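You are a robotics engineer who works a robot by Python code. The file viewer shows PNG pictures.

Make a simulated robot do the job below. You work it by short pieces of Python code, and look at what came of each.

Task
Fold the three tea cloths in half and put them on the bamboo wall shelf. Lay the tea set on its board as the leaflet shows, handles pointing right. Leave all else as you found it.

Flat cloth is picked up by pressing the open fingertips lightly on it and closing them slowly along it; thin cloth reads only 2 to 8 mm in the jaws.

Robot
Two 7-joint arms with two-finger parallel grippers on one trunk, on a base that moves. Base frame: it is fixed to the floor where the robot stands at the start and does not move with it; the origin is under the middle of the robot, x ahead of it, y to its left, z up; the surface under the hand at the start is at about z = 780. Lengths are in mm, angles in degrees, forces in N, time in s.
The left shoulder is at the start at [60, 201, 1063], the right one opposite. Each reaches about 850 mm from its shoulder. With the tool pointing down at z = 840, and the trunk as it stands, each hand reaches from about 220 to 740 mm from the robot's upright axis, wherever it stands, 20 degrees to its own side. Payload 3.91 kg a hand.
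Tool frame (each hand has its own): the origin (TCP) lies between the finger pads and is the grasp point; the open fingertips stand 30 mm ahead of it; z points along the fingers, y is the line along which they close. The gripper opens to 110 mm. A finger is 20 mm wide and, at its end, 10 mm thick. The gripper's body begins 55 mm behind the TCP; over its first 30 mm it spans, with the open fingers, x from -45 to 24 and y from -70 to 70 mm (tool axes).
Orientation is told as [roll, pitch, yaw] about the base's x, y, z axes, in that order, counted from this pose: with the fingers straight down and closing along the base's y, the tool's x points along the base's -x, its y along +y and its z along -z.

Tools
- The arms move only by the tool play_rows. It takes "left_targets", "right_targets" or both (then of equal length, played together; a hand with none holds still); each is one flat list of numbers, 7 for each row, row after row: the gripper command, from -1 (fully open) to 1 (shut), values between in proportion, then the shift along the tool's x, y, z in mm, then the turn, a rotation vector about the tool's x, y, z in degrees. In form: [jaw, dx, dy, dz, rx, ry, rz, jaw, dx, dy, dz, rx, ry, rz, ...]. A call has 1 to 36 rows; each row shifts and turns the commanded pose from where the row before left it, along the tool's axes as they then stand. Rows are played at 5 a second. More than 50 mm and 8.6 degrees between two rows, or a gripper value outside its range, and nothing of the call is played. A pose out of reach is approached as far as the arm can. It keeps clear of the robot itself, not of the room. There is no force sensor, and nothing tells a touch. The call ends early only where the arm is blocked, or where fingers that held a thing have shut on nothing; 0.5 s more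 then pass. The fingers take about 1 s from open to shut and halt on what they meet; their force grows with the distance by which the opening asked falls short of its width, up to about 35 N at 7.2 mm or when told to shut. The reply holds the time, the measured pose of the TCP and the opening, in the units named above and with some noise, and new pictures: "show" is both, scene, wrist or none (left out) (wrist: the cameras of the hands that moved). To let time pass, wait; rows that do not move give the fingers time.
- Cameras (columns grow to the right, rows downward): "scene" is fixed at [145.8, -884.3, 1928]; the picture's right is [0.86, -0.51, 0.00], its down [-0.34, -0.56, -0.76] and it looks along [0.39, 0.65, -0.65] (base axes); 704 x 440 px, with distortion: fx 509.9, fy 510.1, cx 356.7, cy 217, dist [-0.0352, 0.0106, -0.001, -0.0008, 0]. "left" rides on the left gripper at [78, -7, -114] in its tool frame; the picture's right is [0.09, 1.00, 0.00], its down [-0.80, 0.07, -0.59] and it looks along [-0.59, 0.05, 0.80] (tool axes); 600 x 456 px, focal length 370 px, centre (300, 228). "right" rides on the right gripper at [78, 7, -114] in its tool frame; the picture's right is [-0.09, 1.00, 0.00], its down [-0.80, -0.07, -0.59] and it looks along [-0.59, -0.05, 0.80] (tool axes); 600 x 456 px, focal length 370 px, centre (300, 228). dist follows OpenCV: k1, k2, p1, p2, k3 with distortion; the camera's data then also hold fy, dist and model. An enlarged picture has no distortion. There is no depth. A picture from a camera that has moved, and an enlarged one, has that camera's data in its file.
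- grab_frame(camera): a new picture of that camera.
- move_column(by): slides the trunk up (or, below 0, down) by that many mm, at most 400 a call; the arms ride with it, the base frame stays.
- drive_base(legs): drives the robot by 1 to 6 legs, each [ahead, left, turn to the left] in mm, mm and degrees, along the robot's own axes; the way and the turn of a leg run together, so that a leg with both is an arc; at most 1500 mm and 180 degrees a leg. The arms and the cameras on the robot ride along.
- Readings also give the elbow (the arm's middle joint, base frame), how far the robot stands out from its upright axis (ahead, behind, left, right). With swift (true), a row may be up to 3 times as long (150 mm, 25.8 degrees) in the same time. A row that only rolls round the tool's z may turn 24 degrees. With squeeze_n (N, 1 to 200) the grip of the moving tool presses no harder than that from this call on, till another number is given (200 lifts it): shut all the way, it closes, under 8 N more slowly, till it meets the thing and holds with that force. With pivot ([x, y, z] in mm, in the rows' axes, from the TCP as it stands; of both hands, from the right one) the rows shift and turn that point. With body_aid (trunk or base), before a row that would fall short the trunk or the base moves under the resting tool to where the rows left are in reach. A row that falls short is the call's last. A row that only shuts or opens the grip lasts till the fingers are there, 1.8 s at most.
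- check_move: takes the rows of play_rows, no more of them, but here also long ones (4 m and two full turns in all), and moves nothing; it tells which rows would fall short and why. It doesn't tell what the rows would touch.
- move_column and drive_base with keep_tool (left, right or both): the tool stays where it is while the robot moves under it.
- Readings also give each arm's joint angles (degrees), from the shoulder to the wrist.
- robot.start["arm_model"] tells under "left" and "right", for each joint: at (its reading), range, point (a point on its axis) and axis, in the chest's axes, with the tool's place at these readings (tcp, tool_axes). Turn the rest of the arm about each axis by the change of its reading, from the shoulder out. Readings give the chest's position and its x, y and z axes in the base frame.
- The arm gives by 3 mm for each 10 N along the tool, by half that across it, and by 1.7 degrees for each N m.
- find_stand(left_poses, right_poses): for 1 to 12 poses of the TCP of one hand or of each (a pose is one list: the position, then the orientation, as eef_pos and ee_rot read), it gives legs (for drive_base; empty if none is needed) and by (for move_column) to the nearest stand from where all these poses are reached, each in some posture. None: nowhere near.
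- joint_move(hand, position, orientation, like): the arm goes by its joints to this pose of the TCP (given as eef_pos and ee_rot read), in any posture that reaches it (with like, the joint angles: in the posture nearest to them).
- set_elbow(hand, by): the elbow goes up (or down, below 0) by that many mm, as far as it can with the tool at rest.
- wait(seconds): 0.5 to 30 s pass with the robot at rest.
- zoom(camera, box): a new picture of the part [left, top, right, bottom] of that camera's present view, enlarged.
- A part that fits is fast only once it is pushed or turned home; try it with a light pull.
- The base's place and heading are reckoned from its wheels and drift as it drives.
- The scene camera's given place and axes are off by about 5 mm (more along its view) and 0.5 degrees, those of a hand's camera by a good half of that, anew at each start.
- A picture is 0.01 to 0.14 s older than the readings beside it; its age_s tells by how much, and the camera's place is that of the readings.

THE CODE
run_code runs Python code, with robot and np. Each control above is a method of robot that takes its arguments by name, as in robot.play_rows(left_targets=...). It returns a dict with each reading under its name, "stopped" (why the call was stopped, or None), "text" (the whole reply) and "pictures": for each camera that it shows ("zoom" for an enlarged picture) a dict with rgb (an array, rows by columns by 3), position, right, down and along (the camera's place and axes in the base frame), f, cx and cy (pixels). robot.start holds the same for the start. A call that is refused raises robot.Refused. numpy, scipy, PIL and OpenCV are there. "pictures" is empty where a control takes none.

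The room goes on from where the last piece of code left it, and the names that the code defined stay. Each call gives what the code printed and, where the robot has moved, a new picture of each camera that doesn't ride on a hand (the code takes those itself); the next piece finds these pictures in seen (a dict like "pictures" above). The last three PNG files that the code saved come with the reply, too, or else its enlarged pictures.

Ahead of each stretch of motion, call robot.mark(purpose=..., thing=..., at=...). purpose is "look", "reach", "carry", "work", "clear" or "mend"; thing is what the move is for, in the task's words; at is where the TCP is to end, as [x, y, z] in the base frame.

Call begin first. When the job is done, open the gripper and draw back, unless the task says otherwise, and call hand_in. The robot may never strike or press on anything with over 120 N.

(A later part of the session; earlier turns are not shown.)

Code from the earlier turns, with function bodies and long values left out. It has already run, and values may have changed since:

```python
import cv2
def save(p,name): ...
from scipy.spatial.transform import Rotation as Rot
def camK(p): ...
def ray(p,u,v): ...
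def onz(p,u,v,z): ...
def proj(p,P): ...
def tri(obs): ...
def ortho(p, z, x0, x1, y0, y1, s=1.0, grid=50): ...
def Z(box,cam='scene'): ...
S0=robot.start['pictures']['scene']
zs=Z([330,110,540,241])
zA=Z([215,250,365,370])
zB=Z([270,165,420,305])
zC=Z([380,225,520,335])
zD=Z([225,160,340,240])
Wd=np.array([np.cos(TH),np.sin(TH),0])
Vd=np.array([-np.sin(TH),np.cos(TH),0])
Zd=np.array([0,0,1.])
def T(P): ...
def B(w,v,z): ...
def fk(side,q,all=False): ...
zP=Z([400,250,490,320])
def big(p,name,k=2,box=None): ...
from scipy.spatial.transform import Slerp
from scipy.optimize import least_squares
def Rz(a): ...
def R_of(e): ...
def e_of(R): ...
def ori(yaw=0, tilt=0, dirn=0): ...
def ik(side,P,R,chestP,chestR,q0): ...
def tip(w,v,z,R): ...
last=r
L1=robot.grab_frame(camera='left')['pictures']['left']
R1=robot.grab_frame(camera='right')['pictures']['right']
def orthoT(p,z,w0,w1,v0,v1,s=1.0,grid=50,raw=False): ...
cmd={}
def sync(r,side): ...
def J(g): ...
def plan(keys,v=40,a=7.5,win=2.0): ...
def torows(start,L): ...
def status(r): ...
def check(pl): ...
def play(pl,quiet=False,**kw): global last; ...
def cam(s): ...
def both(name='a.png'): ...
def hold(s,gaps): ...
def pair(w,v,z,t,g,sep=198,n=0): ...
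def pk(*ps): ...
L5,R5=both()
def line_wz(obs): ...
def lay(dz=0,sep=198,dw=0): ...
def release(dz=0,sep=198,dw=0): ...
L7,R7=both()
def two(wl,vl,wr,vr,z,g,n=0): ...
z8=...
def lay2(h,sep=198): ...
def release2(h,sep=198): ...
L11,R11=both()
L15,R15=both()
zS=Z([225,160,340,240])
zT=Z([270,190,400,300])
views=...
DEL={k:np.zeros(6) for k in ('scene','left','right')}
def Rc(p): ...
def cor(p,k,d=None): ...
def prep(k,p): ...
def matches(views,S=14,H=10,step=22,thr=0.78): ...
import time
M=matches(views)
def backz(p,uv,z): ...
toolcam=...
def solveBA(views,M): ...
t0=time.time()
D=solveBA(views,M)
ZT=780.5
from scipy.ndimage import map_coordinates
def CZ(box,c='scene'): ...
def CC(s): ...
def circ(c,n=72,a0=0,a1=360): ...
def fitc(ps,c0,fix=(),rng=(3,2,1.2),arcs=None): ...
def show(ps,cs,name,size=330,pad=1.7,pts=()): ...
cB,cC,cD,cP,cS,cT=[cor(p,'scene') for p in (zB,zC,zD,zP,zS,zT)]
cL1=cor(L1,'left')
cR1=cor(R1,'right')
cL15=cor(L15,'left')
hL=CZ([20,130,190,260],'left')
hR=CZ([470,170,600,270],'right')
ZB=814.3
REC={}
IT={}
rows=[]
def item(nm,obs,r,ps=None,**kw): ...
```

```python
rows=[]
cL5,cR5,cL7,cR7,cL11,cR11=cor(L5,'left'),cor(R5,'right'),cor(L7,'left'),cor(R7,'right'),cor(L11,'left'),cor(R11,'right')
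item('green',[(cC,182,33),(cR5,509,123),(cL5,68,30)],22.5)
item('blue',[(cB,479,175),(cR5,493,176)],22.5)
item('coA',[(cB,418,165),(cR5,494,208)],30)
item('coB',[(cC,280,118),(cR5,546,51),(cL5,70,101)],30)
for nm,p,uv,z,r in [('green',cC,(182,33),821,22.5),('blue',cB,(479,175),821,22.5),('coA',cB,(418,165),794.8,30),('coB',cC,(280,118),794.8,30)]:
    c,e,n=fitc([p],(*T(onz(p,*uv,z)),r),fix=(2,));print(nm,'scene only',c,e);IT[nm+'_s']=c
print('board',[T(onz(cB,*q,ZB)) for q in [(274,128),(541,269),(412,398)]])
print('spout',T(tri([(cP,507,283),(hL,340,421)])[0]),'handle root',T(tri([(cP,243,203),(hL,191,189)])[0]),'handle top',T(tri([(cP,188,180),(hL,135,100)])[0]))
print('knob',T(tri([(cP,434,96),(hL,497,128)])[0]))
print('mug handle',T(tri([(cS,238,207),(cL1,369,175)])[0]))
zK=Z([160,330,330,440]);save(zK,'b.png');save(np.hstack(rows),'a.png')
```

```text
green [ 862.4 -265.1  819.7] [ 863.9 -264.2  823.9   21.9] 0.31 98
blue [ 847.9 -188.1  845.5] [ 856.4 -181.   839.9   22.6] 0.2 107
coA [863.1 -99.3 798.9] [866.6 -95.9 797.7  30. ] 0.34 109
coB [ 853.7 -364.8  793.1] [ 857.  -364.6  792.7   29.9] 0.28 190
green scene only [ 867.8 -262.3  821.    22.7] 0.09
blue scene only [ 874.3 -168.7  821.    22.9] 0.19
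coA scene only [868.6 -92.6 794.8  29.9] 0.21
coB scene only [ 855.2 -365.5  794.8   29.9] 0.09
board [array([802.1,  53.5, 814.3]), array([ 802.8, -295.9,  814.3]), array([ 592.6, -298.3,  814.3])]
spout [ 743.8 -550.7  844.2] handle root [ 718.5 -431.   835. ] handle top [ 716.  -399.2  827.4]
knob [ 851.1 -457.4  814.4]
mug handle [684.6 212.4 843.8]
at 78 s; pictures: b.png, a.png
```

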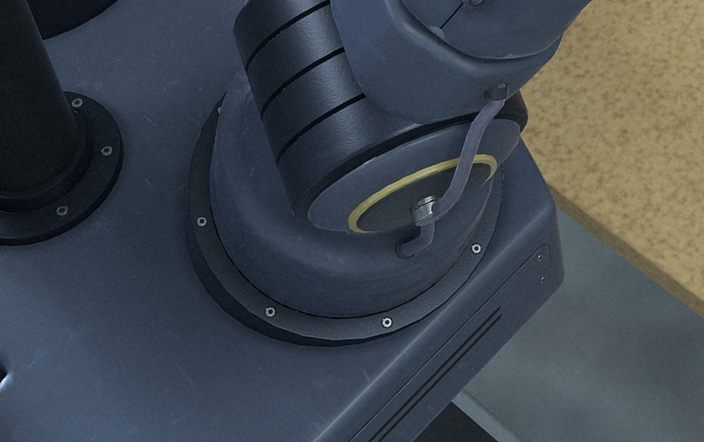

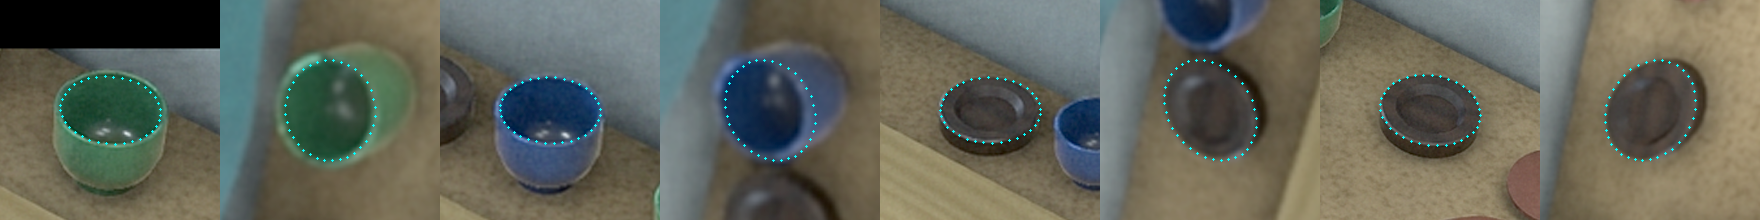

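```python
cK=cor(zK,'scene')
def onv(p,u,vv,v):
    d=T(ray(p,u,vv));o=T(p['position']);return o+d*(v-o[1])/d[1]
for v in (-410,-430,-450): print(v,[onv(cK,*q,v) for q in [(553,210),(563,285),(325,440),(415,440)]])
print('pole base',[T(onz(cT if 0 else cor(S0,'scene'),0,0,0))][:0])
# steel shelf lip
c8=cor(z8,'scene')
def onw(p,u,vv,w):
    d=T(ray(p,u,vv));o=T(p['position']);return o+d*(w-o[0])/d[0]
print([onw(c8,*q,697) for q in [(104,193),(104,206),(50,162),(50,182),(500,377),(500,389)]])
a=Z([345,125,485,230]);save(a,'a.png')
save(Z([200,90,370,200]),'b.png')
save(np.hstack([Z([220,130,400,280],'left')['rgb'],Z([220,130,400,280],'right')['rgb']]),'c.png')
```

```text
-410 [array([ 206.6, -410. ,  946.8]), array([ 206.3, -410. ,  869. ]), array([  44.7, -410. ,  948.4]), array([  92.1, -410. ,  869.9])]
-430 [array([ 190.2, -430. ,  988.8]), array([ 189.9, -430. ,  914.3]), array([  35.2, -430. ,  990.3]), array([  80.7, -430. ,  915.2])]
-450 [array([ 173.8, -450. , 1030.8]), array([ 173.5, -450. ,  959.6]), array([  25.8, -450. , 1032.2]), array([  69.2, -450. ,  960.4])]
pole base []
[array([ 697. , -130.7, 1138.6]), array([ 697. , -130.3, 1122.9]), array([ 697. ,  -60.1, 1146. ]), array([ 697. ,  -58.7, 1121.3]), array([ 697. , -564.7, 1137.8]), array([ 697. , -566.9, 1125.4])]
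at 78 s; pictures: a.png, b.png, c.png
```

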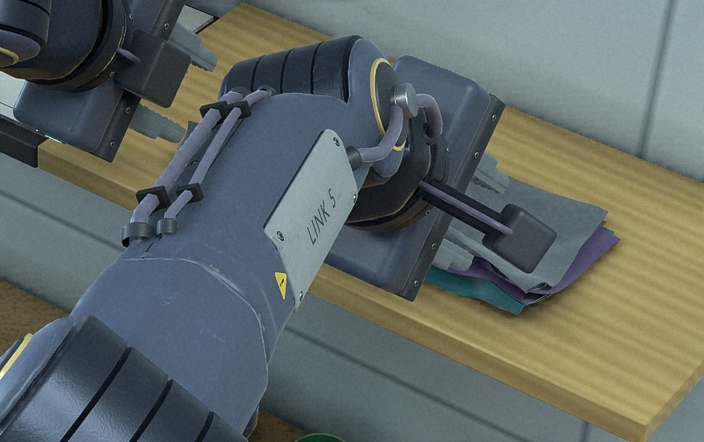

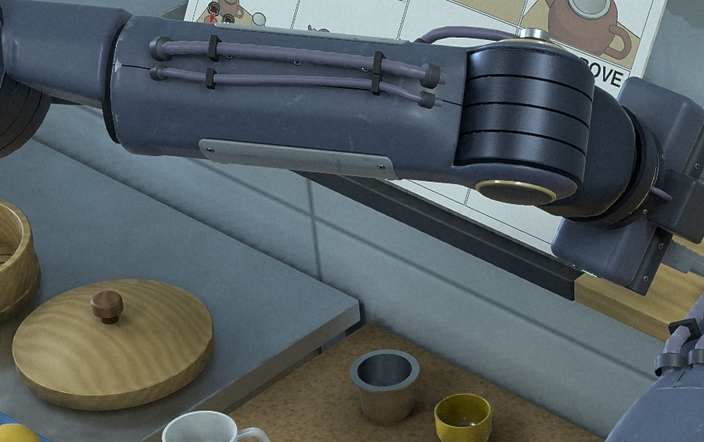

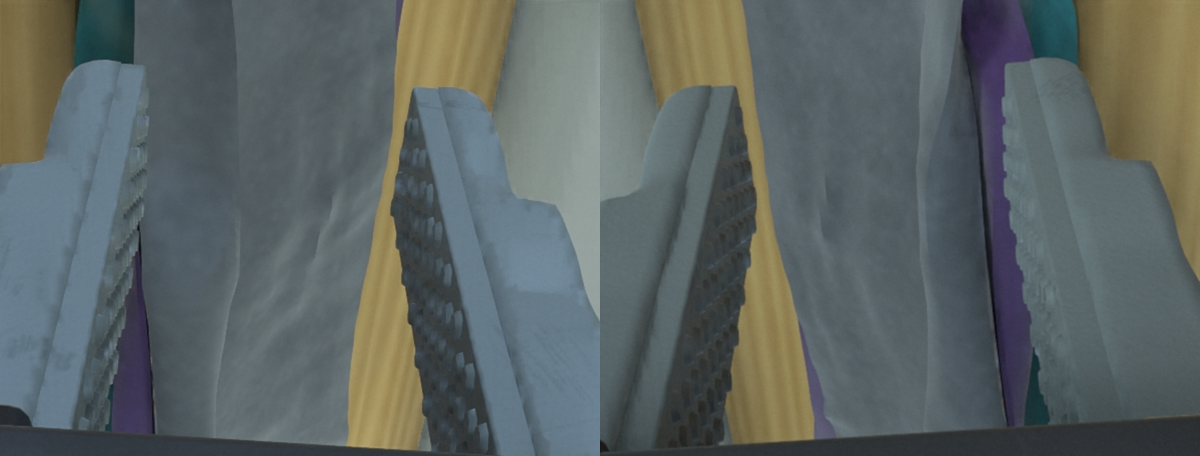

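```python
print({k:v for k,v in r.items() if k not in('pictures',)})
def boxes(side,gap):
    cy=-7 if side=='left' else 7;g=gap/2
    return {'f1':([-10,g,10],[10,g+10,30]),'f2':([-10,-g-10,10],[10,-g,30]),'f1b':([-11,g,-55],[11,g+16,10]),'f2b':([-11,-g-16,-55],[11,-g,10]),
            'body':([-45,-70,-100],[24,70,-55]),'cam':([66,cy-20,-150],[104,cy+20,-104]),'bar':([30,cy-8,-140],[70,cy+8,-120])}
def drawhand(im,p,side,r):
    P=np.array(r[side+'_eef_pos']);R=R_of(r[side+'_ee_rot'])
    for nm,(lo,hi) in boxes(side,r[side+'_finger_gap']).items():
        C=np.array([[x,y,z] for x in(lo[0],hi[0]) for y in(lo[1],hi[1]) for z in(lo[2],hi[2])]);uv=proj(p,C@R.T+P)
        for i in range(8):
            for j in (1,2,4):
                if i&j==0: cv2.line(im,tuple(uv[i].round().astype(int).tolist()),tuple(uv[i|j].round().astype(int).tolist()),(255,255,0),1)
    cR_=np.array(r['chest axes']).T;cP_=np.array(r['chest position']);_,_,pts,ax=fk(side,r[side+'_joint angles'],True);pts=pts@cR_.T+cP_
    for q,rad in ((pts[5],45),(pts[3],60),((pts[5]+pts[3])/2,45),(pts[6],40)):
        k=p['f']/((q-p['position'])@p['along']);cv2.circle(im,tuple(proj(p,q).round().astype(int).tolist()),int(rad*k),(0,255,255),1)
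a=CZ([290,100,490,260]);im=a['rgb'].copy();drawhand(im,a,'right',last);drawhand(im,a,'left',last);big(im,'a.png',1.8)
a=cor(zA,'scene');a=zA;im=a['rgb'].copy();drawhand(im,a,'right',robot.start);big(im,'b.png',2,[150,0,550,330])
```

```text
Traceback (most recent call last):
  File "code40", line 2, in <module>
    print({k:v for k,v in r.items() if k not in('pictures',)})
                          ^^^^^^^
AttributeError: 'int' object has no attribute 'items'
at 78 s; pictures: none, as the robot has not moved
```

```python
print(robot.check_move(right_targets=[J(36),0,0,-5,0,0,0]))
def boxes(side,gap):
    cy=-7 if side=='left' else 7;g=gap/2
    return {'f1':([-10,g,10],[10,g+10,30]),'f2':([-10,-g-10,10],[10,-g,30]),'f1b':([-11,g,-55],[11,g+16,10]),'f2b':([-11,-g-16,-55],[11,-g,10]),
            'body':([-45,-70,-100],[24,70,-55]),'cam':([66,cy-20,-150],[104,cy+20,-104]),'bar':([30,cy-8,-140],[70,cy+8,-120])}
def drawhand(im,p,side,r):
    P=np.array(r[side+'_eef_pos']);R=R_of(r[side+'_ee_rot'])
    for nm,(lo,hi) in boxes(side,r[side+'_finger_gap']).items():
        C=np.array([[x,y,z] for x in(lo[0],hi[0]) for y in(lo[1],hi[1]) for z in(lo[2],hi[2])]);uv=proj(p,C@R.T+P)
        for i in range(8):
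            for j in (1,2,4):
                if i&j==0: cv2.line(im,tuple(uv[i].round().astype(int).tolist()),tuple(uv[i|j].round().astype(int).tolist()),(255,255,0),1)
    cR_=np.array(r['chest axes']).T;cP_=np.array(r['chest position']);_,_,pts,ax=fk(side,r[side+'_joint angles'],True);pts=pts@cR_.T+cP_
    for q,rad in ((pts[5],45),(pts[3],60),((pts[5]+pts[3])/2,45),(pts[6],40)):
        k=p['f']/((q-p['position'])@p['along']);cv2.circle(im,tuple(proj(p,q).round().astype(int).tolist()),int(rad*k),(0,255,255),1)
a=CZ([290,100,490,260]);im=a['rgb'].copy();drawhand(im,a,'right',last);drawhand(im,a,'left',last);big(im,'a.png',1.8)
a=zA;im=a['rgb'].copy();drawhand(im,a,'right',robot.start);big(im,'b.png',2,[150,0,550,330])
```

```text
{'stopped': None, 'text': 'every row is in reach', 'every row is in reach': '', 'pictures': {}}
at 78 s; pictures: scene, a.png, b.png
```

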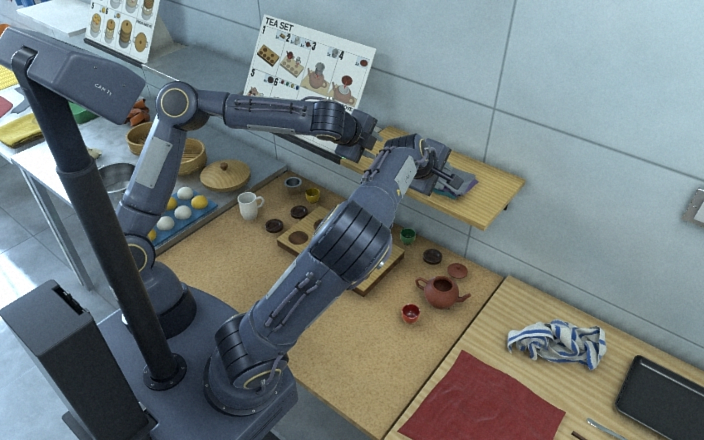

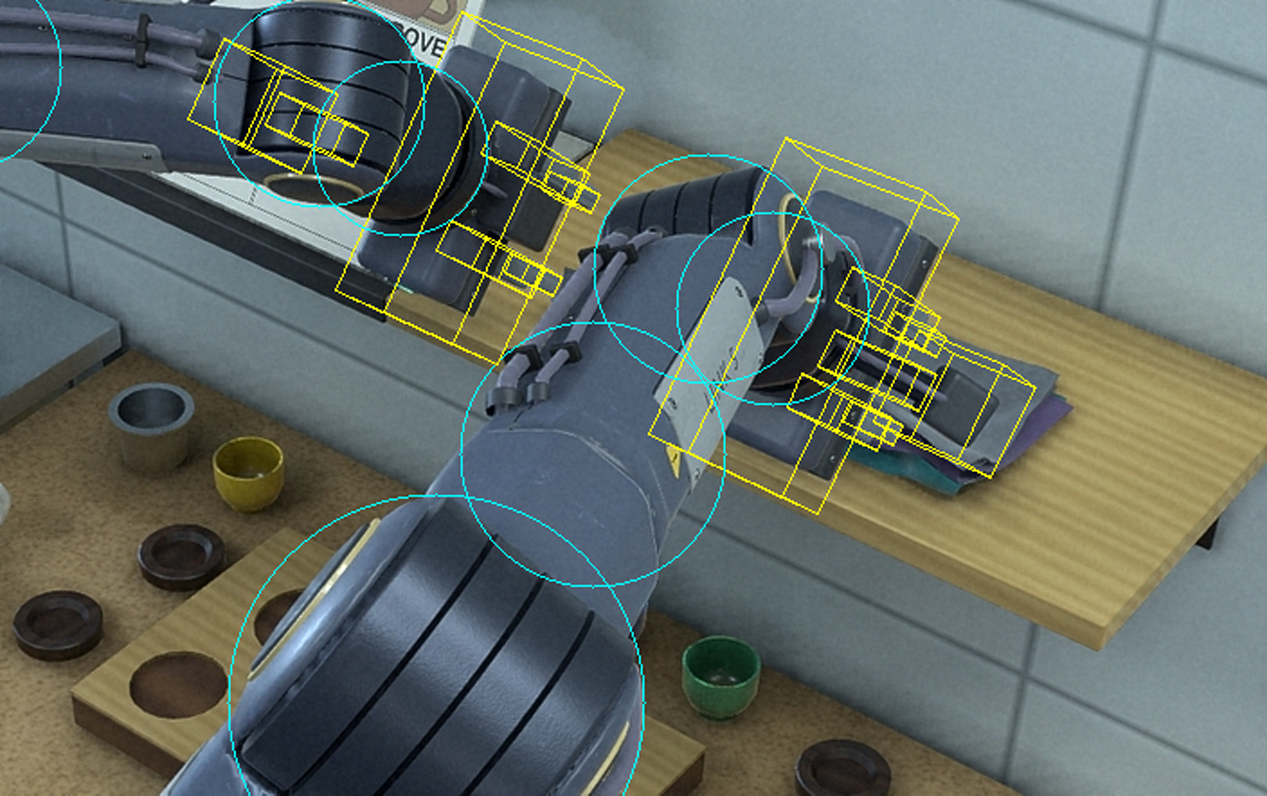

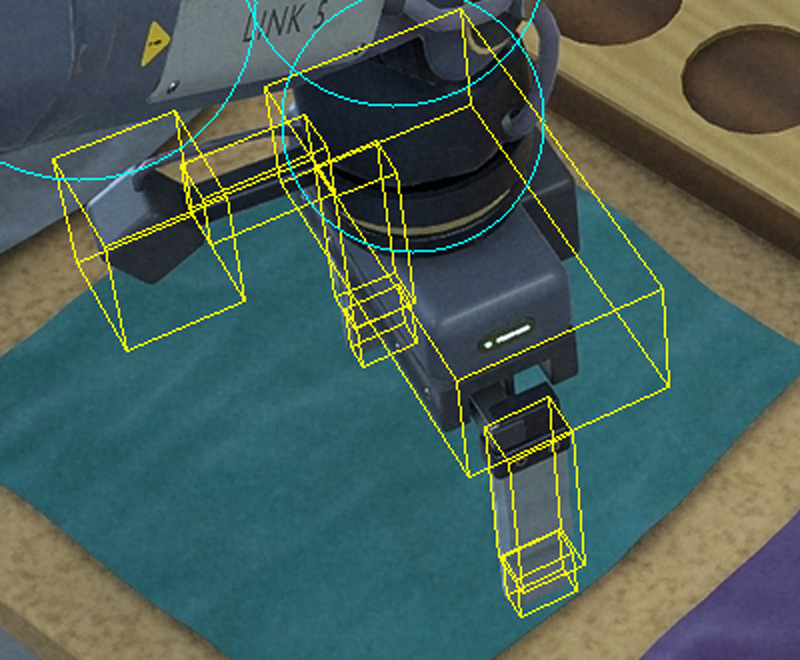

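```python
cs_=cor(zs,'scene');print('bracket',onw(cs_,588,337,924),onw(cs_,594,318,924))
def boxes(side,gap):
    cy=-7 if side=='left' else 7;g=gap/2
    return {'f1':([-10,g,10],[10,g+10,30]),'f2':([-10,-g-10,10],[10,-g,30]),'f1b':([-11,g,-55],[11,g+16,10]),'f2b':([-11,-g-16,-55],[11,-g,10]),
            'body':([-24,-62,-105],[24,62,-55]),'bump':([-45,-28,-100],[-24,28,-55]),'cam':([64,cy-18,-143],[103,cy+18,-103]),'bar':([30,cy-8,-140],[70,cy+8,-118])}
_hp={}
def handpts(side,gap):
    key=(side,round(gap))
    if key not in _hp:
        P=[];N=[]
        for nm,(lo,hi) in boxes(side,key[1]).items():
            ax=[np.linspace(a,b,int(np.ceil((b-a)/8))+1) for a,b in zip(lo,hi)];G=np.stack(np.meshgrid(*ax),-1).reshape(-1,3)
            G=G[((G==lo)|(G==hi)).any(1)];P.append(G);N+=[nm]*len(G)
        _hp[key]=(np.vstack(P),np.array(N))
    return _hp[key]
def sbox(lo,hi):
    c=(np.array(lo)+hi)/2;h=(np.array(hi)-lo)/2
    def f(P): q=np.abs(P-c)-h;return np.linalg.norm(np.maximum(q,0),axis=1)+np.minimum(q.max(1),0)
    return f
def scyl(w,v,z0,z1,r):
    def f(P):
        q=np.c_[np.hypot(P[:,0]-w,P[:,1]-v)-r,np.abs(P[:,2]-(z0+z1)/2)-(z1-z0)/2];return np.linalg.norm(np.maximum(q,0),axis=1)+np.minimum(q.max(1),0)
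    return f
def scap(a,b,r):
    a=np.array(a,float);d=np.array(b)-a
    def f(P): t=np.clip((P-a)@d/(d@d+1e-9),0,1);return np.linalg.norm(P-a-t[:,None]*d,axis=1)-r
    return f
def un(*fs): return lambda P:np.min([f(P) for f in fs],0)
def spot(w,v,z,hd,lid=False):
    d=np.array([np.cos(np.radians(hd)),np.sin(np.radians(hd)),0]);o=np.array([w,v,z])
    fs=[scyl(w,v,z,z+48,50),scyl(w,v,z,z+59,44),scyl(w,v,z,z+68,35),scap(o+d*42+[0,0,55],o+d*68+[0,0,56],5.5),scap(o+d*68+[0,0,56],o+d*79+[0,0,42],5.5),scap(o+d*79+[0,0,42],o+d*48+[0,0,22],6),scap(o-d*50+[0,0,30],o-d*80+[0,0,62],9)]
    if lid: fs+=[scyl(w,v,z,z+80,31),scyl(w,v,z,z+97,9)]
    return un(*fs)
def smug(w,v,z,hd):
    d=np.array([np.cos(np.radians(hd)),np.sin(np.radians(hd)),0]);o=np.array([w,v,z])
    return un(scyl(w,v,z,z+78,31.5),scap(o+d*30+[0,0,64],o+d*50+[0,0,64],5),scap(o+d*56+[0,0,58],o+d*54+[0,0,35],5))
ZR=ZB-4
POS={'red':(612.8,-444.5),'green':(867,-262.6),'blue':(874,-169),'yel':(834.9,118.2),'co1':(648.8,124.1),'co2':(752.9,108),'coA':(868.3,-93),'coB':(855.5,-365.3),'str':(830.6,208.7),'lid':(852.3,-457.7),'pot':(727.8,-473.5),'mug':(642,236.6)}
OBS={'table':sbox([281,-1500,700],[927,320,780.5]),'steel':sbox([200,320,700],[927,1500,815]),'buns':sbox([250,345,700],[900,900,875]),'wall':sbox([927,-2000,0],[1000,2000,2000]),'shelf':sbox([697,-567,1121],[927,900,1146]),'stack':sbox([720,-480,1140],[860,-210,1185]),
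 'leaflet':sbox([715,-118,1140],[927,330,1450]),'board':sbox([592,-298,780],[803,54,ZB]),'pot':spot(*POS['pot'],780.5,101.5),'mug':smug(*POS['mug'],780.5,-29.5),'lid':un(scyl(*POS['lid'],780,797,31),scyl(*POS['lid'],780,815,8)),'str':scyl(*POS['str'],780,826,31.2)}
for k in ('red','green','blue','yel'): OBS[k]=scyl(*POS[k],780,821.5,25)
for k in ('co1','co2','coA','coB'): OBS[k]=scyl(*POS[k],780,795,30)
MT=np.array([Wd,Vd,Zd])
def armpts(side,Pt,Rt,stand,sw):
    sg=1 if side=='left' else -1
    S=np.array([stand[0]+60,stand[1]+sg*201,stand[2]]);Wr=Pt-205*Rt[:,2];d=Wr-S;L=np.linalg.norm(d);u=d/L
    Lc=min(L,649);a=(338**2-312**2+Lc*Lc)/(2*Lc);h=np.sqrt(338**2-a*a)
    up=Zd-u*u[2];up/=np.linalg.norm(up);out=np.cross(up,u)*sg
    E=S+u*a+h*(np.cos(np.radians(sw))*up+np.sin(np.radians(sw))*out)
    return S,E,Wr,L
def clear(side,P,R,gap,stand,obs,skip=(),sw=25,held=None):
    Pt=MT@P;Rt=MT@R;H,N=handpts(side,gap);Q=H@Rt.T+Pt;rad=np.zeros(len(Q))
    S,E,Wr,L=armpts(side,Pt,Rt,stand,sw)
    A=np.vstack([np.linspace(Wr,E,12),np.linspace(Wr,Pt-135*Rt[:,2],4)]);Q=np.vstack([Q,A]);rad=np.r_[rad,np.linspace(48,52,12),[42]*4];N=np.r_[N,['arm']*16]
    if held is not None: Q=np.vstack([Q,held@Rt.T+Pt]);rad=np.r_[rad,np.zeros(len(held))];N=np.r_[N,['held']*len(held)]
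    fing=np.char.startswith(N,'f');res={}
    for k,f in obs.items():
        d=f(Q)-rad
        if k in skip: d=np.where(fing|(N=='held'),999,d)
        i=d.argmin();res[k]=(round(float(d[i]),1),str(N[i]))
    return res,L
def grasp(w,v,z,R,cx,cz): return B(w,v,z)-R@np.array([cx,0,cz])
def lean(t,hd,flip=0): return ori(hd+180*flip,t,hd)
fin=dict(OBS);fin['pot']=spot(*REC['pot'][:2],ZR,-90,True);fin['mug']=smug(*REC['mug'][:2],ZR,-90);del fin['lid'],fin['str']
stand=(135,-110,1100)
for it,z,cx,cz,gap in (('coA',789,6,26,70),('blue',808,0,19,64),('green',808,0,19,64),('coB',789,6,26,72)):
  for side in ('left','right'):
    out=[]
    for t in (10,20,30,40,50):
        for hd in range(-75,76,15):
            R=lean(t,hd);res,L=clear(side,grasp(*POS[it],z,R,cx,cz),R,gap,stand,fin,skip=(it,'table'))
            if L<640:
                m=sorted(res.items(),key=lambda x:x[1][0]);out.append((m[0][1][0],t,hd,round(L),m[0],res['shelf'][0]))
    print(it,side);[print('   ',o[1:]) for o in sorted(out,reverse=True)[:5]]
```

```text
bracket [ 924.  -533.8 1022.4] [ 924.  -534.7 1043.2]
coA left
    (30, -60, 634, ('pot', (7.9, 'cam')), 25.1)
    (20, 0, 634, ('blue', (0.1, 'f2b')), 18.6)
    (40, 15, 593, ('mug', (-1.6, 'cam')), 43.5)
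    (30, 15, 615, ('mug', (-1.6, 'cam')), 26.9)
    (40, -60, 618, ('pot', (-2.4, 'body')), 31.8)
coA right
    (30, 60, 639, ('board', (10.7, 'f1b')), 31.4)
    (40, 60, 622, ('blue', (4.3, 'f2b')), 34.4)
    (30, 15, 607, ('blue', (-1.1, 'f2b')), 22.9)
    (40, 15, 579, ('pot', (-3.6, 'cam')), 38.4)
    (30, 0, 613, ('pot', (-4.9, 'cam')), 27.6)
blue left
    (30, -45, 634, ('pot', (1.8, 'cam')), 23.0)
    (30, -30, 624, ('pot', (-0.4, 'cam')), 20.7)
    (40, -30, 598, ('pot', (-4.3, 'cam')), 31.1)
    (40, -15, 596, ('mug', (-4.6, 'cam')), 37.0)
    (30, -15, 624, ('mug', (-4.7, 'cam')), 24.4)
blue right
    (40, 60, 619, ('wall', (9.3, 'f2')), 25.3)
    (20, 45, 636, ('shelf', (8.3, 'arm')), 8.3)
    (30, 45, 611, ('shelf', (7.6, 'arm')), 7.6)
    (30, 60, 632, ('wall', (7.4, 'body')), 16.2)
    (20, -15, 632, ('coA', (5.7, 'f1')), 7.5)
green left
    (40, -15, 631, ('mug', (-3.5, 'bar')), 59.1)
    (50, 0, 630, ('board', (-6.8, 'cam')), 91.2)
    (50, -60, 638, ('board', (-6.8, 'cam')), 66.2)
    (50, -15, 611, ('mug', (-15.8, 'arm')), 76.2)
    (40, -45, 635, ('mug', (-17.8, 'cam')), 48.4)
green right
    (40, 30, 561, ('board', (18.6, 'f1b')), 27.4)
    (40, 15, 546, ('mug', (15.9, 'body')), 30.2)
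    (40, 45, 585, ('board', (14.2, 'f1b')), 24.3)
    (30, 60, 626, ('board', (13.8, 'f1b')), 14.0)
    (50, 30, 545, ('board', (13.0, 'f1b')), 49.8)
coB left
coB right
    (40, 30, 566, ('board', (32.6, 'f1b')), 44.0)
    (40, 45, 595, ('wall', (28.5, 'f2')), 42.3)
    (40, 15, 545, ('board', (27.1, 'f1b')), 45.1)
    (40, 0, 536, ('board', (24.4, 'f1b')), 44.2)
    (40, 60, 629, ('wall', (24.2, 'f2')), 48.1)
at 78 s; pictures: none, as the robot has not moved
```

```python
OBS['brk']=un(*[scap([924,v,1028],[740,v,1121],10) for v in (-534,-163,-90)]);fin['brk']=OBS['brk']
def ring(r,z0,z1,n=3): return np.array([[r*np.cos(a),r*np.sin(a),z] for a in np.linspace(0,2*np.pi,16,endpoint=False) for z in np.linspace(z0,z1,n)])
def test(side,keys,obs,stand,start=None,skip=(),held=None,sw=25,lim=25,**kw):
    old=list(cmd[side])
    if start is not None: cmd[side]=list(start[:3])
    L=plan({side:keys},**kw)[side];L=[tuple(cmd[side])]+L;cmd[side]=old;best={};Lm=0
    for i in range(len(L)-1):
        for f in (0.5,1):
            P=L[i][0]*(1-f)+L[i+1][0]*f;R=Slerp([0,1],Rot.from_matrix([L[i][1],L[i+1][1]]))(f).as_matrix()
            res,l=clear(side,P,R,L[i+1][2],stand,obs,skip,sw,held);Lm=max(Lm,l)
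            for k,x in res.items():
                if k not in best or x[0]<best[k][0]: best[k]=(x[0],x[1],i+1)
    print(side,len(L)-1,'rows Lmax',round(Lm),{k:x for k,x in sorted(best.items(),key=lambda x:x[1][0]) if x[0]<lim})
def heldpts(pts,R,P): return (np.asarray(pts)@MT-P)@R   # table pts -> tool frame
def G(w,v,z,t,hd,cx,cz,g,n=0): R=lean(t,hd);return (grasp(w,v,z,R,cx,cz),R,g,n)
def wo(o,*k): return {a:b for a,b in o.items() if a not in k}
pw,pv=POS['pot'];qw,qv=REC['pot'][:2]
pre=G(pw-22,pv+72,872,45,-78.5,0,14,110);g0=G(pw,pv,811,35,-78.5,0,14,110)
inp=[G(pw-8,pv+40,835,40,-78.5,0,14,110),g0]
hp=heldpts(np.vstack([ring(35,0,0,1),ring(50,20,45),[[16,-80,62]]])+[pw,pv,780.5],g0[1],g0[0])
dz=ZR-780.5
car=[G(pw-3,pv,865,35,-76,0,14,0,3),G(650,-385,880,35,-30,0,14,0),G(625,-170,872,35,50,0,14,0),G(qw-25,qv-15,811+dz+16,35,86,0,14,0),G(qw,qv,811+dz+12,35,90,0,14,0,1.5)]
out=[G(qw,qv-35,811+dz+8,40,90,0,14,110),G(qw-15,qv-85,811+dz+45,50,80,0,14,110),G(680,-190,900,50,50,0,14,90)]
o2=dict(OBS);o2['pot']=spot(qw,qv,ZR,-90)
for st in ((135,-125,1142),(135,-125,1100)):
    print(st)
    test('right',inp,OBS,st,start=pre)
    test('right',[(*k[:2],98,k[3]) for k in car],wo(OBS,'pot'),st,start=g0,held=hp,skip=('table',))
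    test('right',out,o2,st,start=G(qw,qv,811+dz,35,90,0,14,110))
```

```text
(135, -125, 1142)
right 5 rows Lmax 530 {'pot': (4.9, 'f1', 4), 'table': (11.7, 'f1', 5), 'red': (13.1, 'f2b', 3), 'shelf': (24.3, 'arm', 1)}
right 29 rows Lmax 578 {'shelf': (-5.6, 'arm', 29), 'board': (8.0, 'held', 29), 'brk': (13.0, 'arm', 29), 'red': (21.6, 'f2b', 1)}
right 9 rows Lmax 578 {'shelf': (0.9, 'arm', 1), 'pot': (4.3, 'f2', 2), 'board': (8.8, 'f1', 1), 'brk': (23.2, 'arm', 1)}
(135, -125, 1100)
right 5 rows Lmax 520 {'pot': (4.9, 'f1', 4), 'table': (11.7, 'f1', 5), 'red': (13.1, 'f2b', 3)}
right 29 rows Lmax 571 {'shelf': (-1.5, 'arm', 29), 'board': (8.0, 'held', 29), 'brk': (15.8, 'arm', 29), 'red': (21.6, 'f2b', 1)}
right 9 rows Lmax 571 {'pot': (4.3, 'f2', 2), 'shelf': (5.8, 'arm', 1), 'board': (8.8, 'f1', 1)}
at 78 s; pictures: none, as the robot has not moved
```

```python
tp,hpick,hplace,cz=42,-92,76.5,17
pre=G(pw-8,pv+72,868,50,hpick+8,0,cz,110);g0=G(pw,pv,811,tp,hpick,0,cz,110)
inp=[G(pw,pv+38,834,46,hpick+2,0,cz,110),g0]
hp=heldpts(np.vstack([ring(35,0,0,1),ring(50,20,45),[[16,-80,62]]])+[pw,pv,780.5],g0[1],g0[0])
car=[G(pw-3,pv,838,tp,hpick+8,0,cz,0,2.5),G(700,pv+25,872,tp,-55,0,cz,0),G(640,-360,882,tp,-15,0,cz,0),G(635,-160,875,tp,45,0,cz,0),G(qw-25,qv-15,811+dz+17,tp,hplace-4,0,cz,0),G(qw,qv,811+dz+12,tp,hplace,0,cz,0,1.5)]
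out=[G(qw-8,qv-35,811+dz+16,45,hplace,0,cz,110),G(qw-25,qv-80,811+dz+52,50,70,0,cz,110),G(660,-190,900,50,40,0,cz,90)]
for st in ((135,-125,1142),(135,-125,1100)):
    print(st)
    test('right',inp,OBS,st,start=pre)
    test('right',[(*k[:2],98,k[3]) for k in car],wo(OBS,'pot'),st,start=g0,held=hp,skip=('table',))
    test('right',out,o2,st,start=G(qw,qv,811+dz,tp,hplace,0,cz,110))
```

```text
(135, -125, 1142)
right 5 rows Lmax 563 {'pot': (4.5, 'f1', 4), 'table': (14.1, 'f1', 5), 'shelf': (16.7, 'arm', 2), 'red': (19.0, 'f2b', 4), 'board': (22.2, 'cam', 4)}
right 27 rows Lmax 561 {'board': (8.0, 'held', 27), 'shelf': (14.9, 'arm', 27), 'red': (20.0, 'f2b', 1)}
right 9 rows Lmax 543 {'pot': (4.9, 'f1', 1), 'board': (12.1, 'f1', 1), 'shelf': (21.5, 'arm', 2)}
(135, -125, 1100)
right 5 rows Lmax 552 {'pot': (4.5, 'f1', 4), 'table': (14.1, 'f1', 5), 'red': (19.0, 'f2b', 4), 'shelf': (21.8, 'arm', 1), 'board': (22.2, 'cam', 4)}
right 27 rows Lmax 551 {'board': (8.0, 'held', 27), 'shelf': (19.1, 'arm', 27), 'red': (20.0, 'f2b', 1)}
right 9 rows Lmax 534 {'pot': (4.9, 'f1', 1), 'board': (12.1, 'f1', 1)}
at 78 s; pictures: none, as the robot has not moved
```

```python
STAND=(135,-125,1142);now=(69,-191.5,1142);dB=B(66,66.5,0)
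preR=G(690,-380,905,50,-75,0,cz,110);preL=G(585,222,905,42,15.4,0,5,84)
sh=lambda k:(k[0]-dB,)+k[1:]
kR=[(tip(570,-450,1150,ori(45,40)),ori(45,40),70,0),sh(preR)];kL=[(tip(560,-170,1170,ori(-60,42)),ori(-60,42),50,0),sh(preL)]
test('right',kR,OBS,now);test('left',kL,OBS,now)
for f in (0.5,1):
    for s,k in (('right',preR),('left',preL)):
        res,L=clear(s,k[0]-dB*(1-f),k[1],k[2],np.array(now)+f*np.array([66,66.5,0]),OBS);print(s,round(L),sorted(res.items(),key=lambda x:x[1][0])[:3])
pl=plan({'left':kL,'right':kR},v=42,a=8);r=check(pl)
```

```text
right 23 rows Lmax 474 {}
left 17 rows Lmax 523 {}
right 474 [('pot', (47.3, 'f1')), ('shelf', (61.8, 'arm')), ('red', (67.5, 'f2'))]
left 288 [('mug', (57.9, 'f1')), ('co1', (96.4, 'f2')), ('table', (99.2, 'f1'))]
right 474 [('shelf', (34.0, 'arm')), ('stack', (63.1, 'arm')), ('pot', (65.7, 'f1'))]
left 288 [('mug', (38.8, 'f2')), ('buns', (68.9, 'f1')), ('steel', (79.1, 'f1'))]
22 rows: every row is in reach
at 78 s; pictures: scene
```

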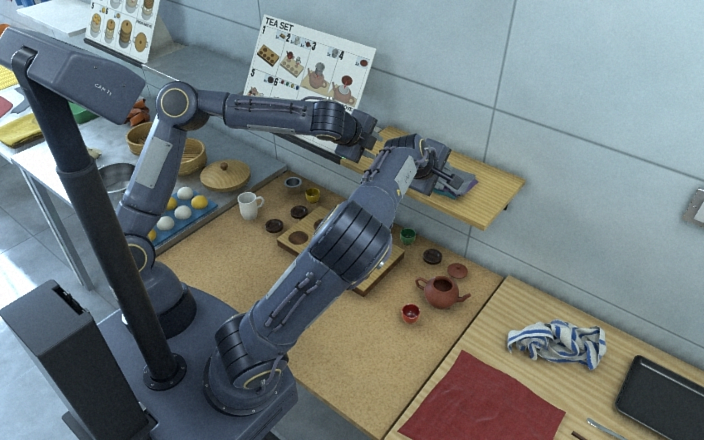

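```python
robot.mark(purpose='reach',thing='teapot and jug',at=preR[0].tolist())
play(pl)
vA=[('left',cam('left')),('right',cam('right'))]
print(last['robot x, y, heading'],last['stands out'])
save(Z([320,90,540,250]),'b.png');save(np.hstack([vA[0][1]['rgb'],vA[1][1]['rgb']]),'a.png')
```

```text
left tcp [514.7 154.2 910.2] err [-1.1 -0.4  1.5] ang [-0.2 -0.1  0.1] gap 85.0 q [  50.   42.   27.  128. -159.   41.  127.] elb [ 273.  260. 1320.]
right tcp [ 620.1 -434.4  916.8] err [-0.5 -0.5  0.9] ang [ 0.  -0.1 -0. ] gap 110.0 q [  6.  66.  22.  87. -97.  85. 144.] elb [ 436. -467. 1259.]
t 83.6 stopped None chest [  71.4 -190.3 1142.2]
[132.2, -154.7, 20.7] [620.0, 290.0, 530.0, 350.0]
at 84 s; pictures: scene, b.png, a.png
```

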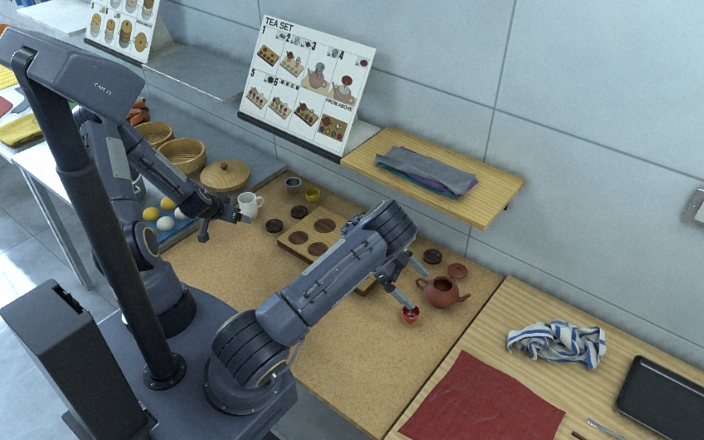

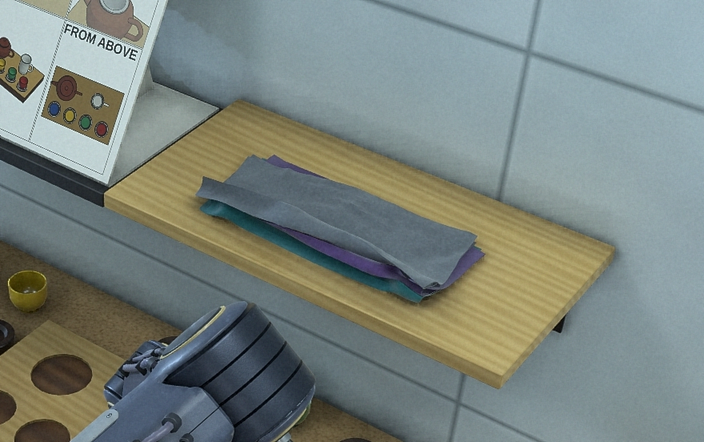

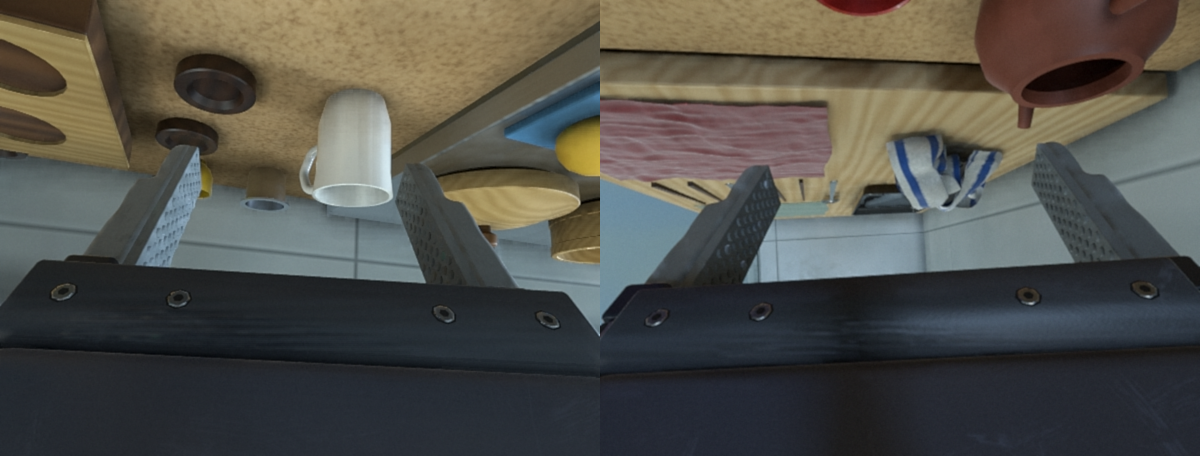

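```python
r=robot.drive_base(legs=[[66,66,0]]);last=r;sync(r,'left');sync(r,'right');status(r);print(r['robot x, y, heading'])
Lb,Rb=both();sb=Z([200,160,520,360]);save(sb,'b.png')
```

```text
left tcp [581.1 220.1 909.9] err [0. 0. 0.] ang [0. 0. 0.] gap 85.0 q [  50.   42.   27.  128. -159.   41.  127.] elb [ 338.  325. 1320.]
right tcp [ 686.8 -368.3  916.6] err [0. 0. 0.] ang [0. 0. 0.] gap 110.0 q [  6.  66.  22.  87. -97.  85. 144.] elb [ 503. -402. 1259.]
t 85.1 stopped None chest [ 137.8 -124.9 1142.3]
[173.7, -73.3, 20.9]
at 85 s; pictures: scene, a.png, b.png
```

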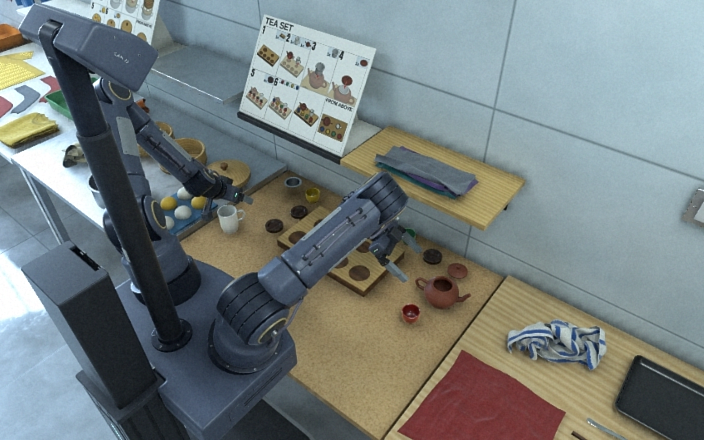

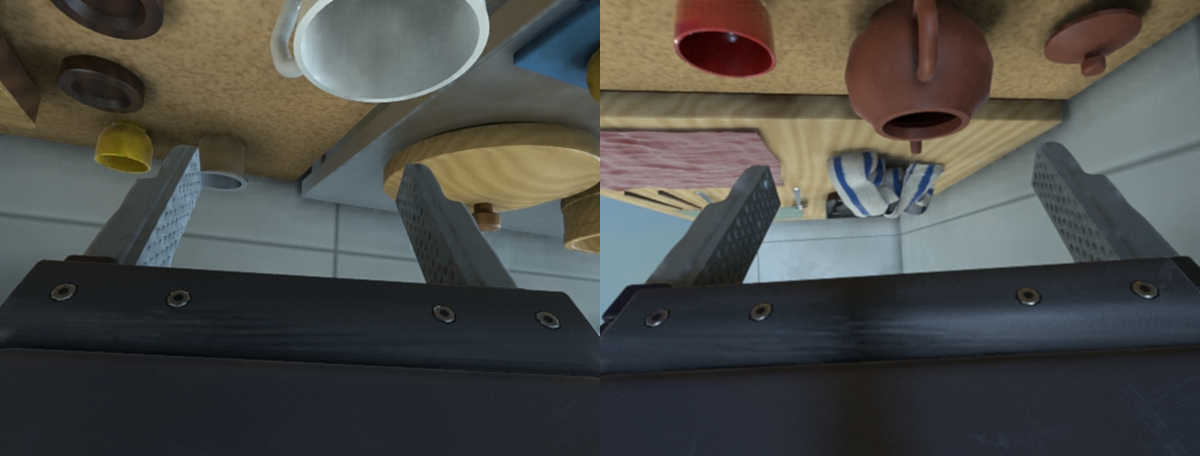

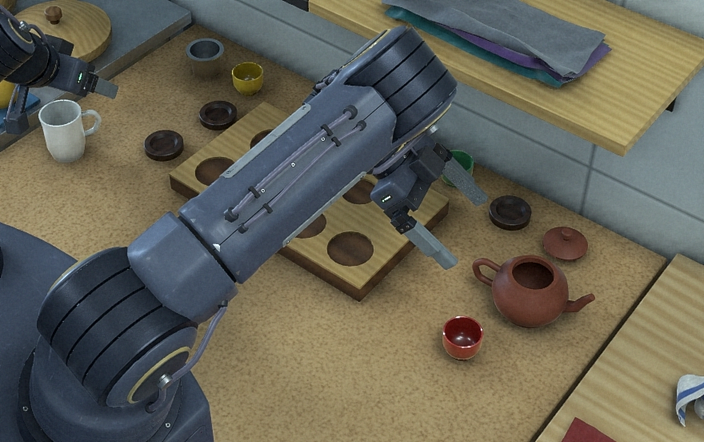

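```python
sM=CZ([200,160,330,245]);save(sM,'a.png')
cLb,cRb=cor(Lb,'left'),cor(Rb,'right')
rows=[]
item('mug',[(sM,181,281),(cLb,390,40)],30,rng=(5,3,2,1.2))
c,e,n=fitc([sM],(*T(onz(sM,170,272,858.4)),30),fix=(2,),rng=(6,4,2,1.2));print('scene only',c,e);rows.append(show([sM,cLb],[c],None,size=220,pad=2.2))
save(np.hstack(rows),'b.png')
sN=CZ([350,205,490,335])
ims=[]
for p in (sM,sN,cLb,cRb):
    im=p['rgb'].copy()
    for k,c in list(IT.items())+list(REC.items()):
        if k in('green','blue','coA','coB'): continue
        if (B(*c[:3])-p['position'])@p['along']<60: continue
        for q in proj(p,circ(c,24)):
            if abs(q).max()<2000: cv2.circle(im,tuple(q.round().astype(int).tolist()),1,(0,255,255),-1)
    ims.append(cv2.copyMakeBorder(im,0,456-im.shape[0],0,704-im.shape[1],0))
save(np.vstack([np.hstack(ims[:2]),np.hstack(ims[2:])]),'c.png')
```

```text
mug [585.5 256.9 817.9] [586.6 254.4 818.4  29.7] 0.36 39
scene only [554.6 236.8 858.4  29.8] 0.17
at 85 s; pictures: a.png, b.png, c.png
```

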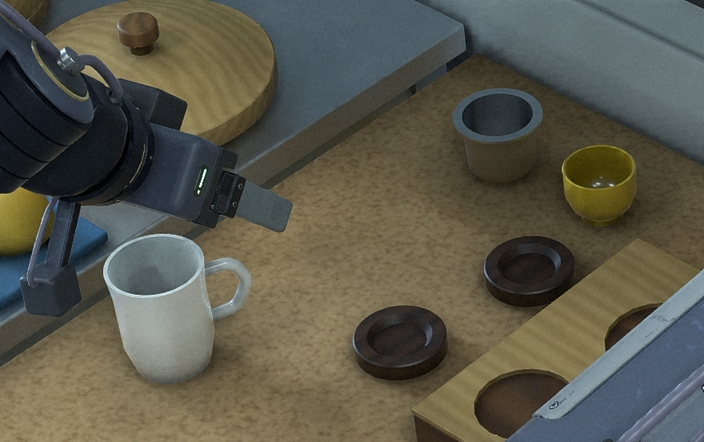

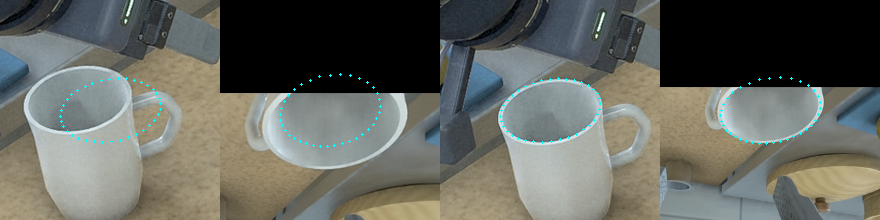

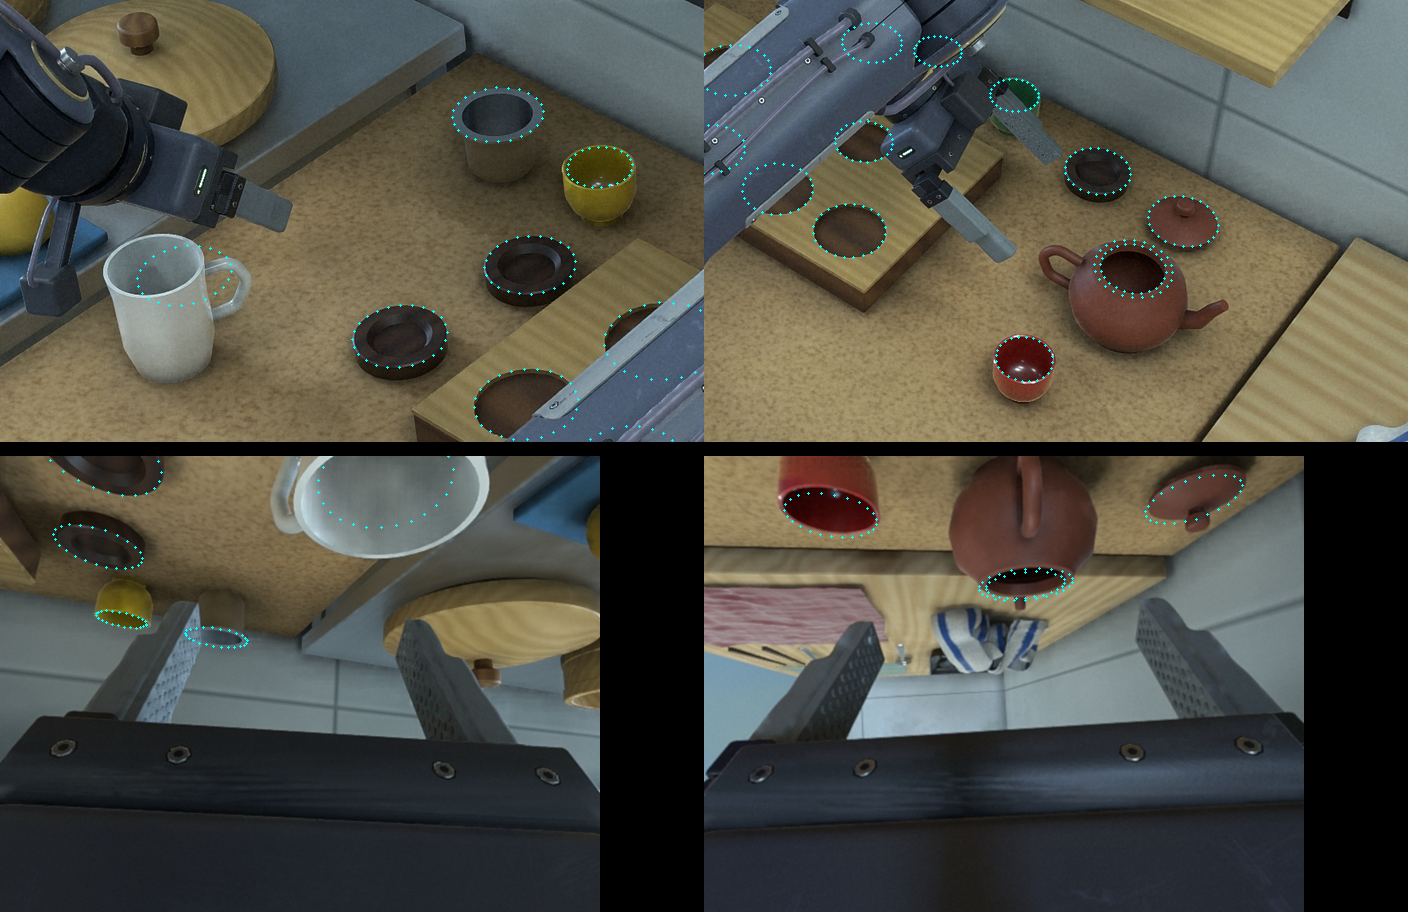

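```python
POS['mug']=(554.6,236.8);IT['mug']=np.array([554.6,236.8,858.4,29.8]);OBS['mug']=smug(*POS['mug'],780.5,-29.5)
STAND=(137,-125,1142)
def swiv(side,r=None):
    r=r or last;P=MT@np.array(r[side+'_eef_pos']);R=MT@R_of(r[side+'_ee_rot']);E=T(r[side+'_elbow'])
    return min(np.arange(-90,120,1),key=lambda s:np.linalg.norm(armpts(side,P,R,STAND,s)[1]-E))
def now_clear(side,obs,skip=()):
    res,L=clear(side,np.array(last[side+'_eef_pos']),R_of(last[side+'_ee_rot']),last[side+'_finger_gap'],STAND,obs,skip,swiv(side))
    print(side,'swivel',swiv(side),'L',round(L),sorted(res.items(),key=lambda x:x[1][0])[:4])
now_clear('right',OBS);now_clear('left',OBS)
keys=[pre,inp[0],g0[:3]+(2.5,)]
test('right',keys,OBS,STAND,v=25,sw=swiv('right'))
pl=plan({'right':keys},v=25);r=check(pl)
if 'every row' in r['text']:
    robot.mark(purpose='reach',thing='teapot',at=g0[0].tolist())
    play(pl);now_clear('right',OBS);p=CC('right');save(p,'a.png');save(CZ([370,220,500,330]),'b.png')
```

```text
right swivel 41 L 471 [('shelf', (35.1, 'arm')), ('stack', (64.5, 'arm')), ('pot', (65.9, 'f1')), ('red', (71.3, 'f2'))]
left swivel 36 L 285 [('mug', (23.4, 'f1')), ('buns', (69.7, 'f1')), ('steel', (80.2, 'f1')), ('co1', (92.6, 'f2'))]
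right 9 rows Lmax 561 {'pot': (4.7, 'f1', 7), 'table': (14.1, 'f1', 9), 'red': (19.3, 'f2b', 7), 'board': (21.8, 'cam', 7), 'shelf': (22.0, 'arm', 4)}
9 rows: every row is in reach
left tcp [580.8 219.5 910.4] err [-0.3 -0.6  0.5] ang [0.1 0.  0.1] gap 85.0 q [  50.   42.   27.  128. -159.   41.  127.] elb [ 338.  324. 1320.]
right tcp [ 728.4 -462.3  823.2] err [ 0.2 -0.2 -0.4] ang [-0.   0.1  0. ] gap 110.0 q [ 16.  79.  20.  61. -92.  78. 136.] elb [ 514. -436. 1172.]
t 87.3 stopped None chest [ 137.6 -125.4 1141.3]
right swivel 42 L 562 [('pot', (4.8, 'f2b')), ('table', (13.6, 'f1')), ('red', (20.2, 'f2b')), ('board', (24.8, 'cam'))]
at 87 s; pictures: scene, a.png, b.png
```

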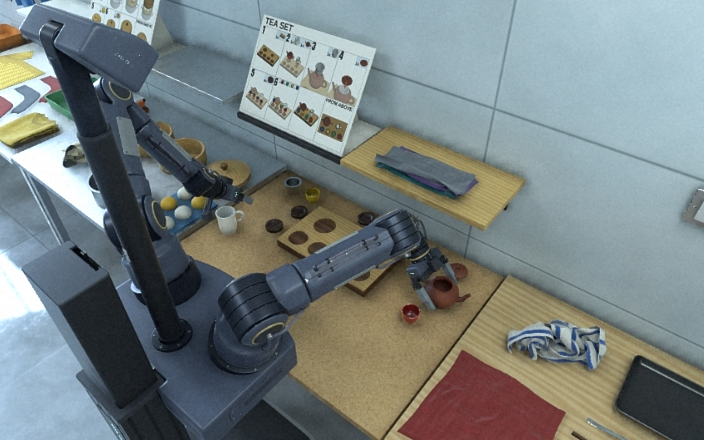

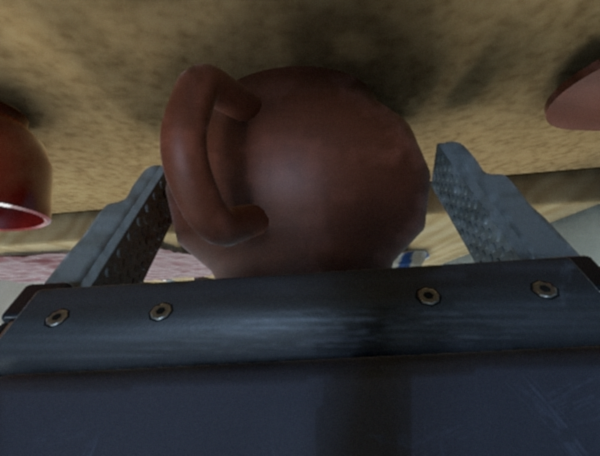

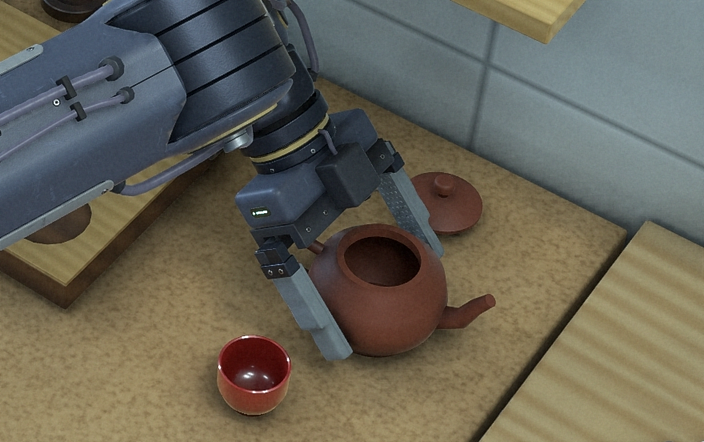

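```python
def close(s,n=None,g=0):
    kw={} if n is None else {'squeeze_n':n}
    return play({s:hold(s,[g])},**kw)
pa=p
close('right',32);pb=CC('right');s1=CZ([400,250,490,320]);save(np.hstack([pa['rgb'],pb['rgb']]),'a.png')
c,e,n=fitc([s1],IT['pot_in'],fix=(2,3),rng=(2,1.5,1));print(c,e);c2,e,n=fitc([cP],IT['pot_in'],fix=(2,3),rng=(2,1.5,1));print(c2);save(s1,'b.png')
```

```text
left tcp [580.7 219.5 910.4] err [-0.4 -0.6  0.5] ang [0.1 0.  0.1] gap 85.0 q [  50.   42.   27.  128. -159.   41.  127.] elb [ 338.  324. 1320.]
right tcp [ 728.  -463.   823.9] err [-0.2 -0.9  0.3] ang [ 0.3  0.1 -0. ] gap 98.0 q [ 16.  78.  21.  61. -91.  78. 136.] elb [ 513. -438. 1173.]
t 88.4 stopped None chest [ 137.7 -125.5 1141.3]
[ 728.4 -474.1  848.3   26.8] 0.12
[ 727.3 -473.3  848.3   26.8]
at 88 s; pictures: scene, a.png, b.png
```

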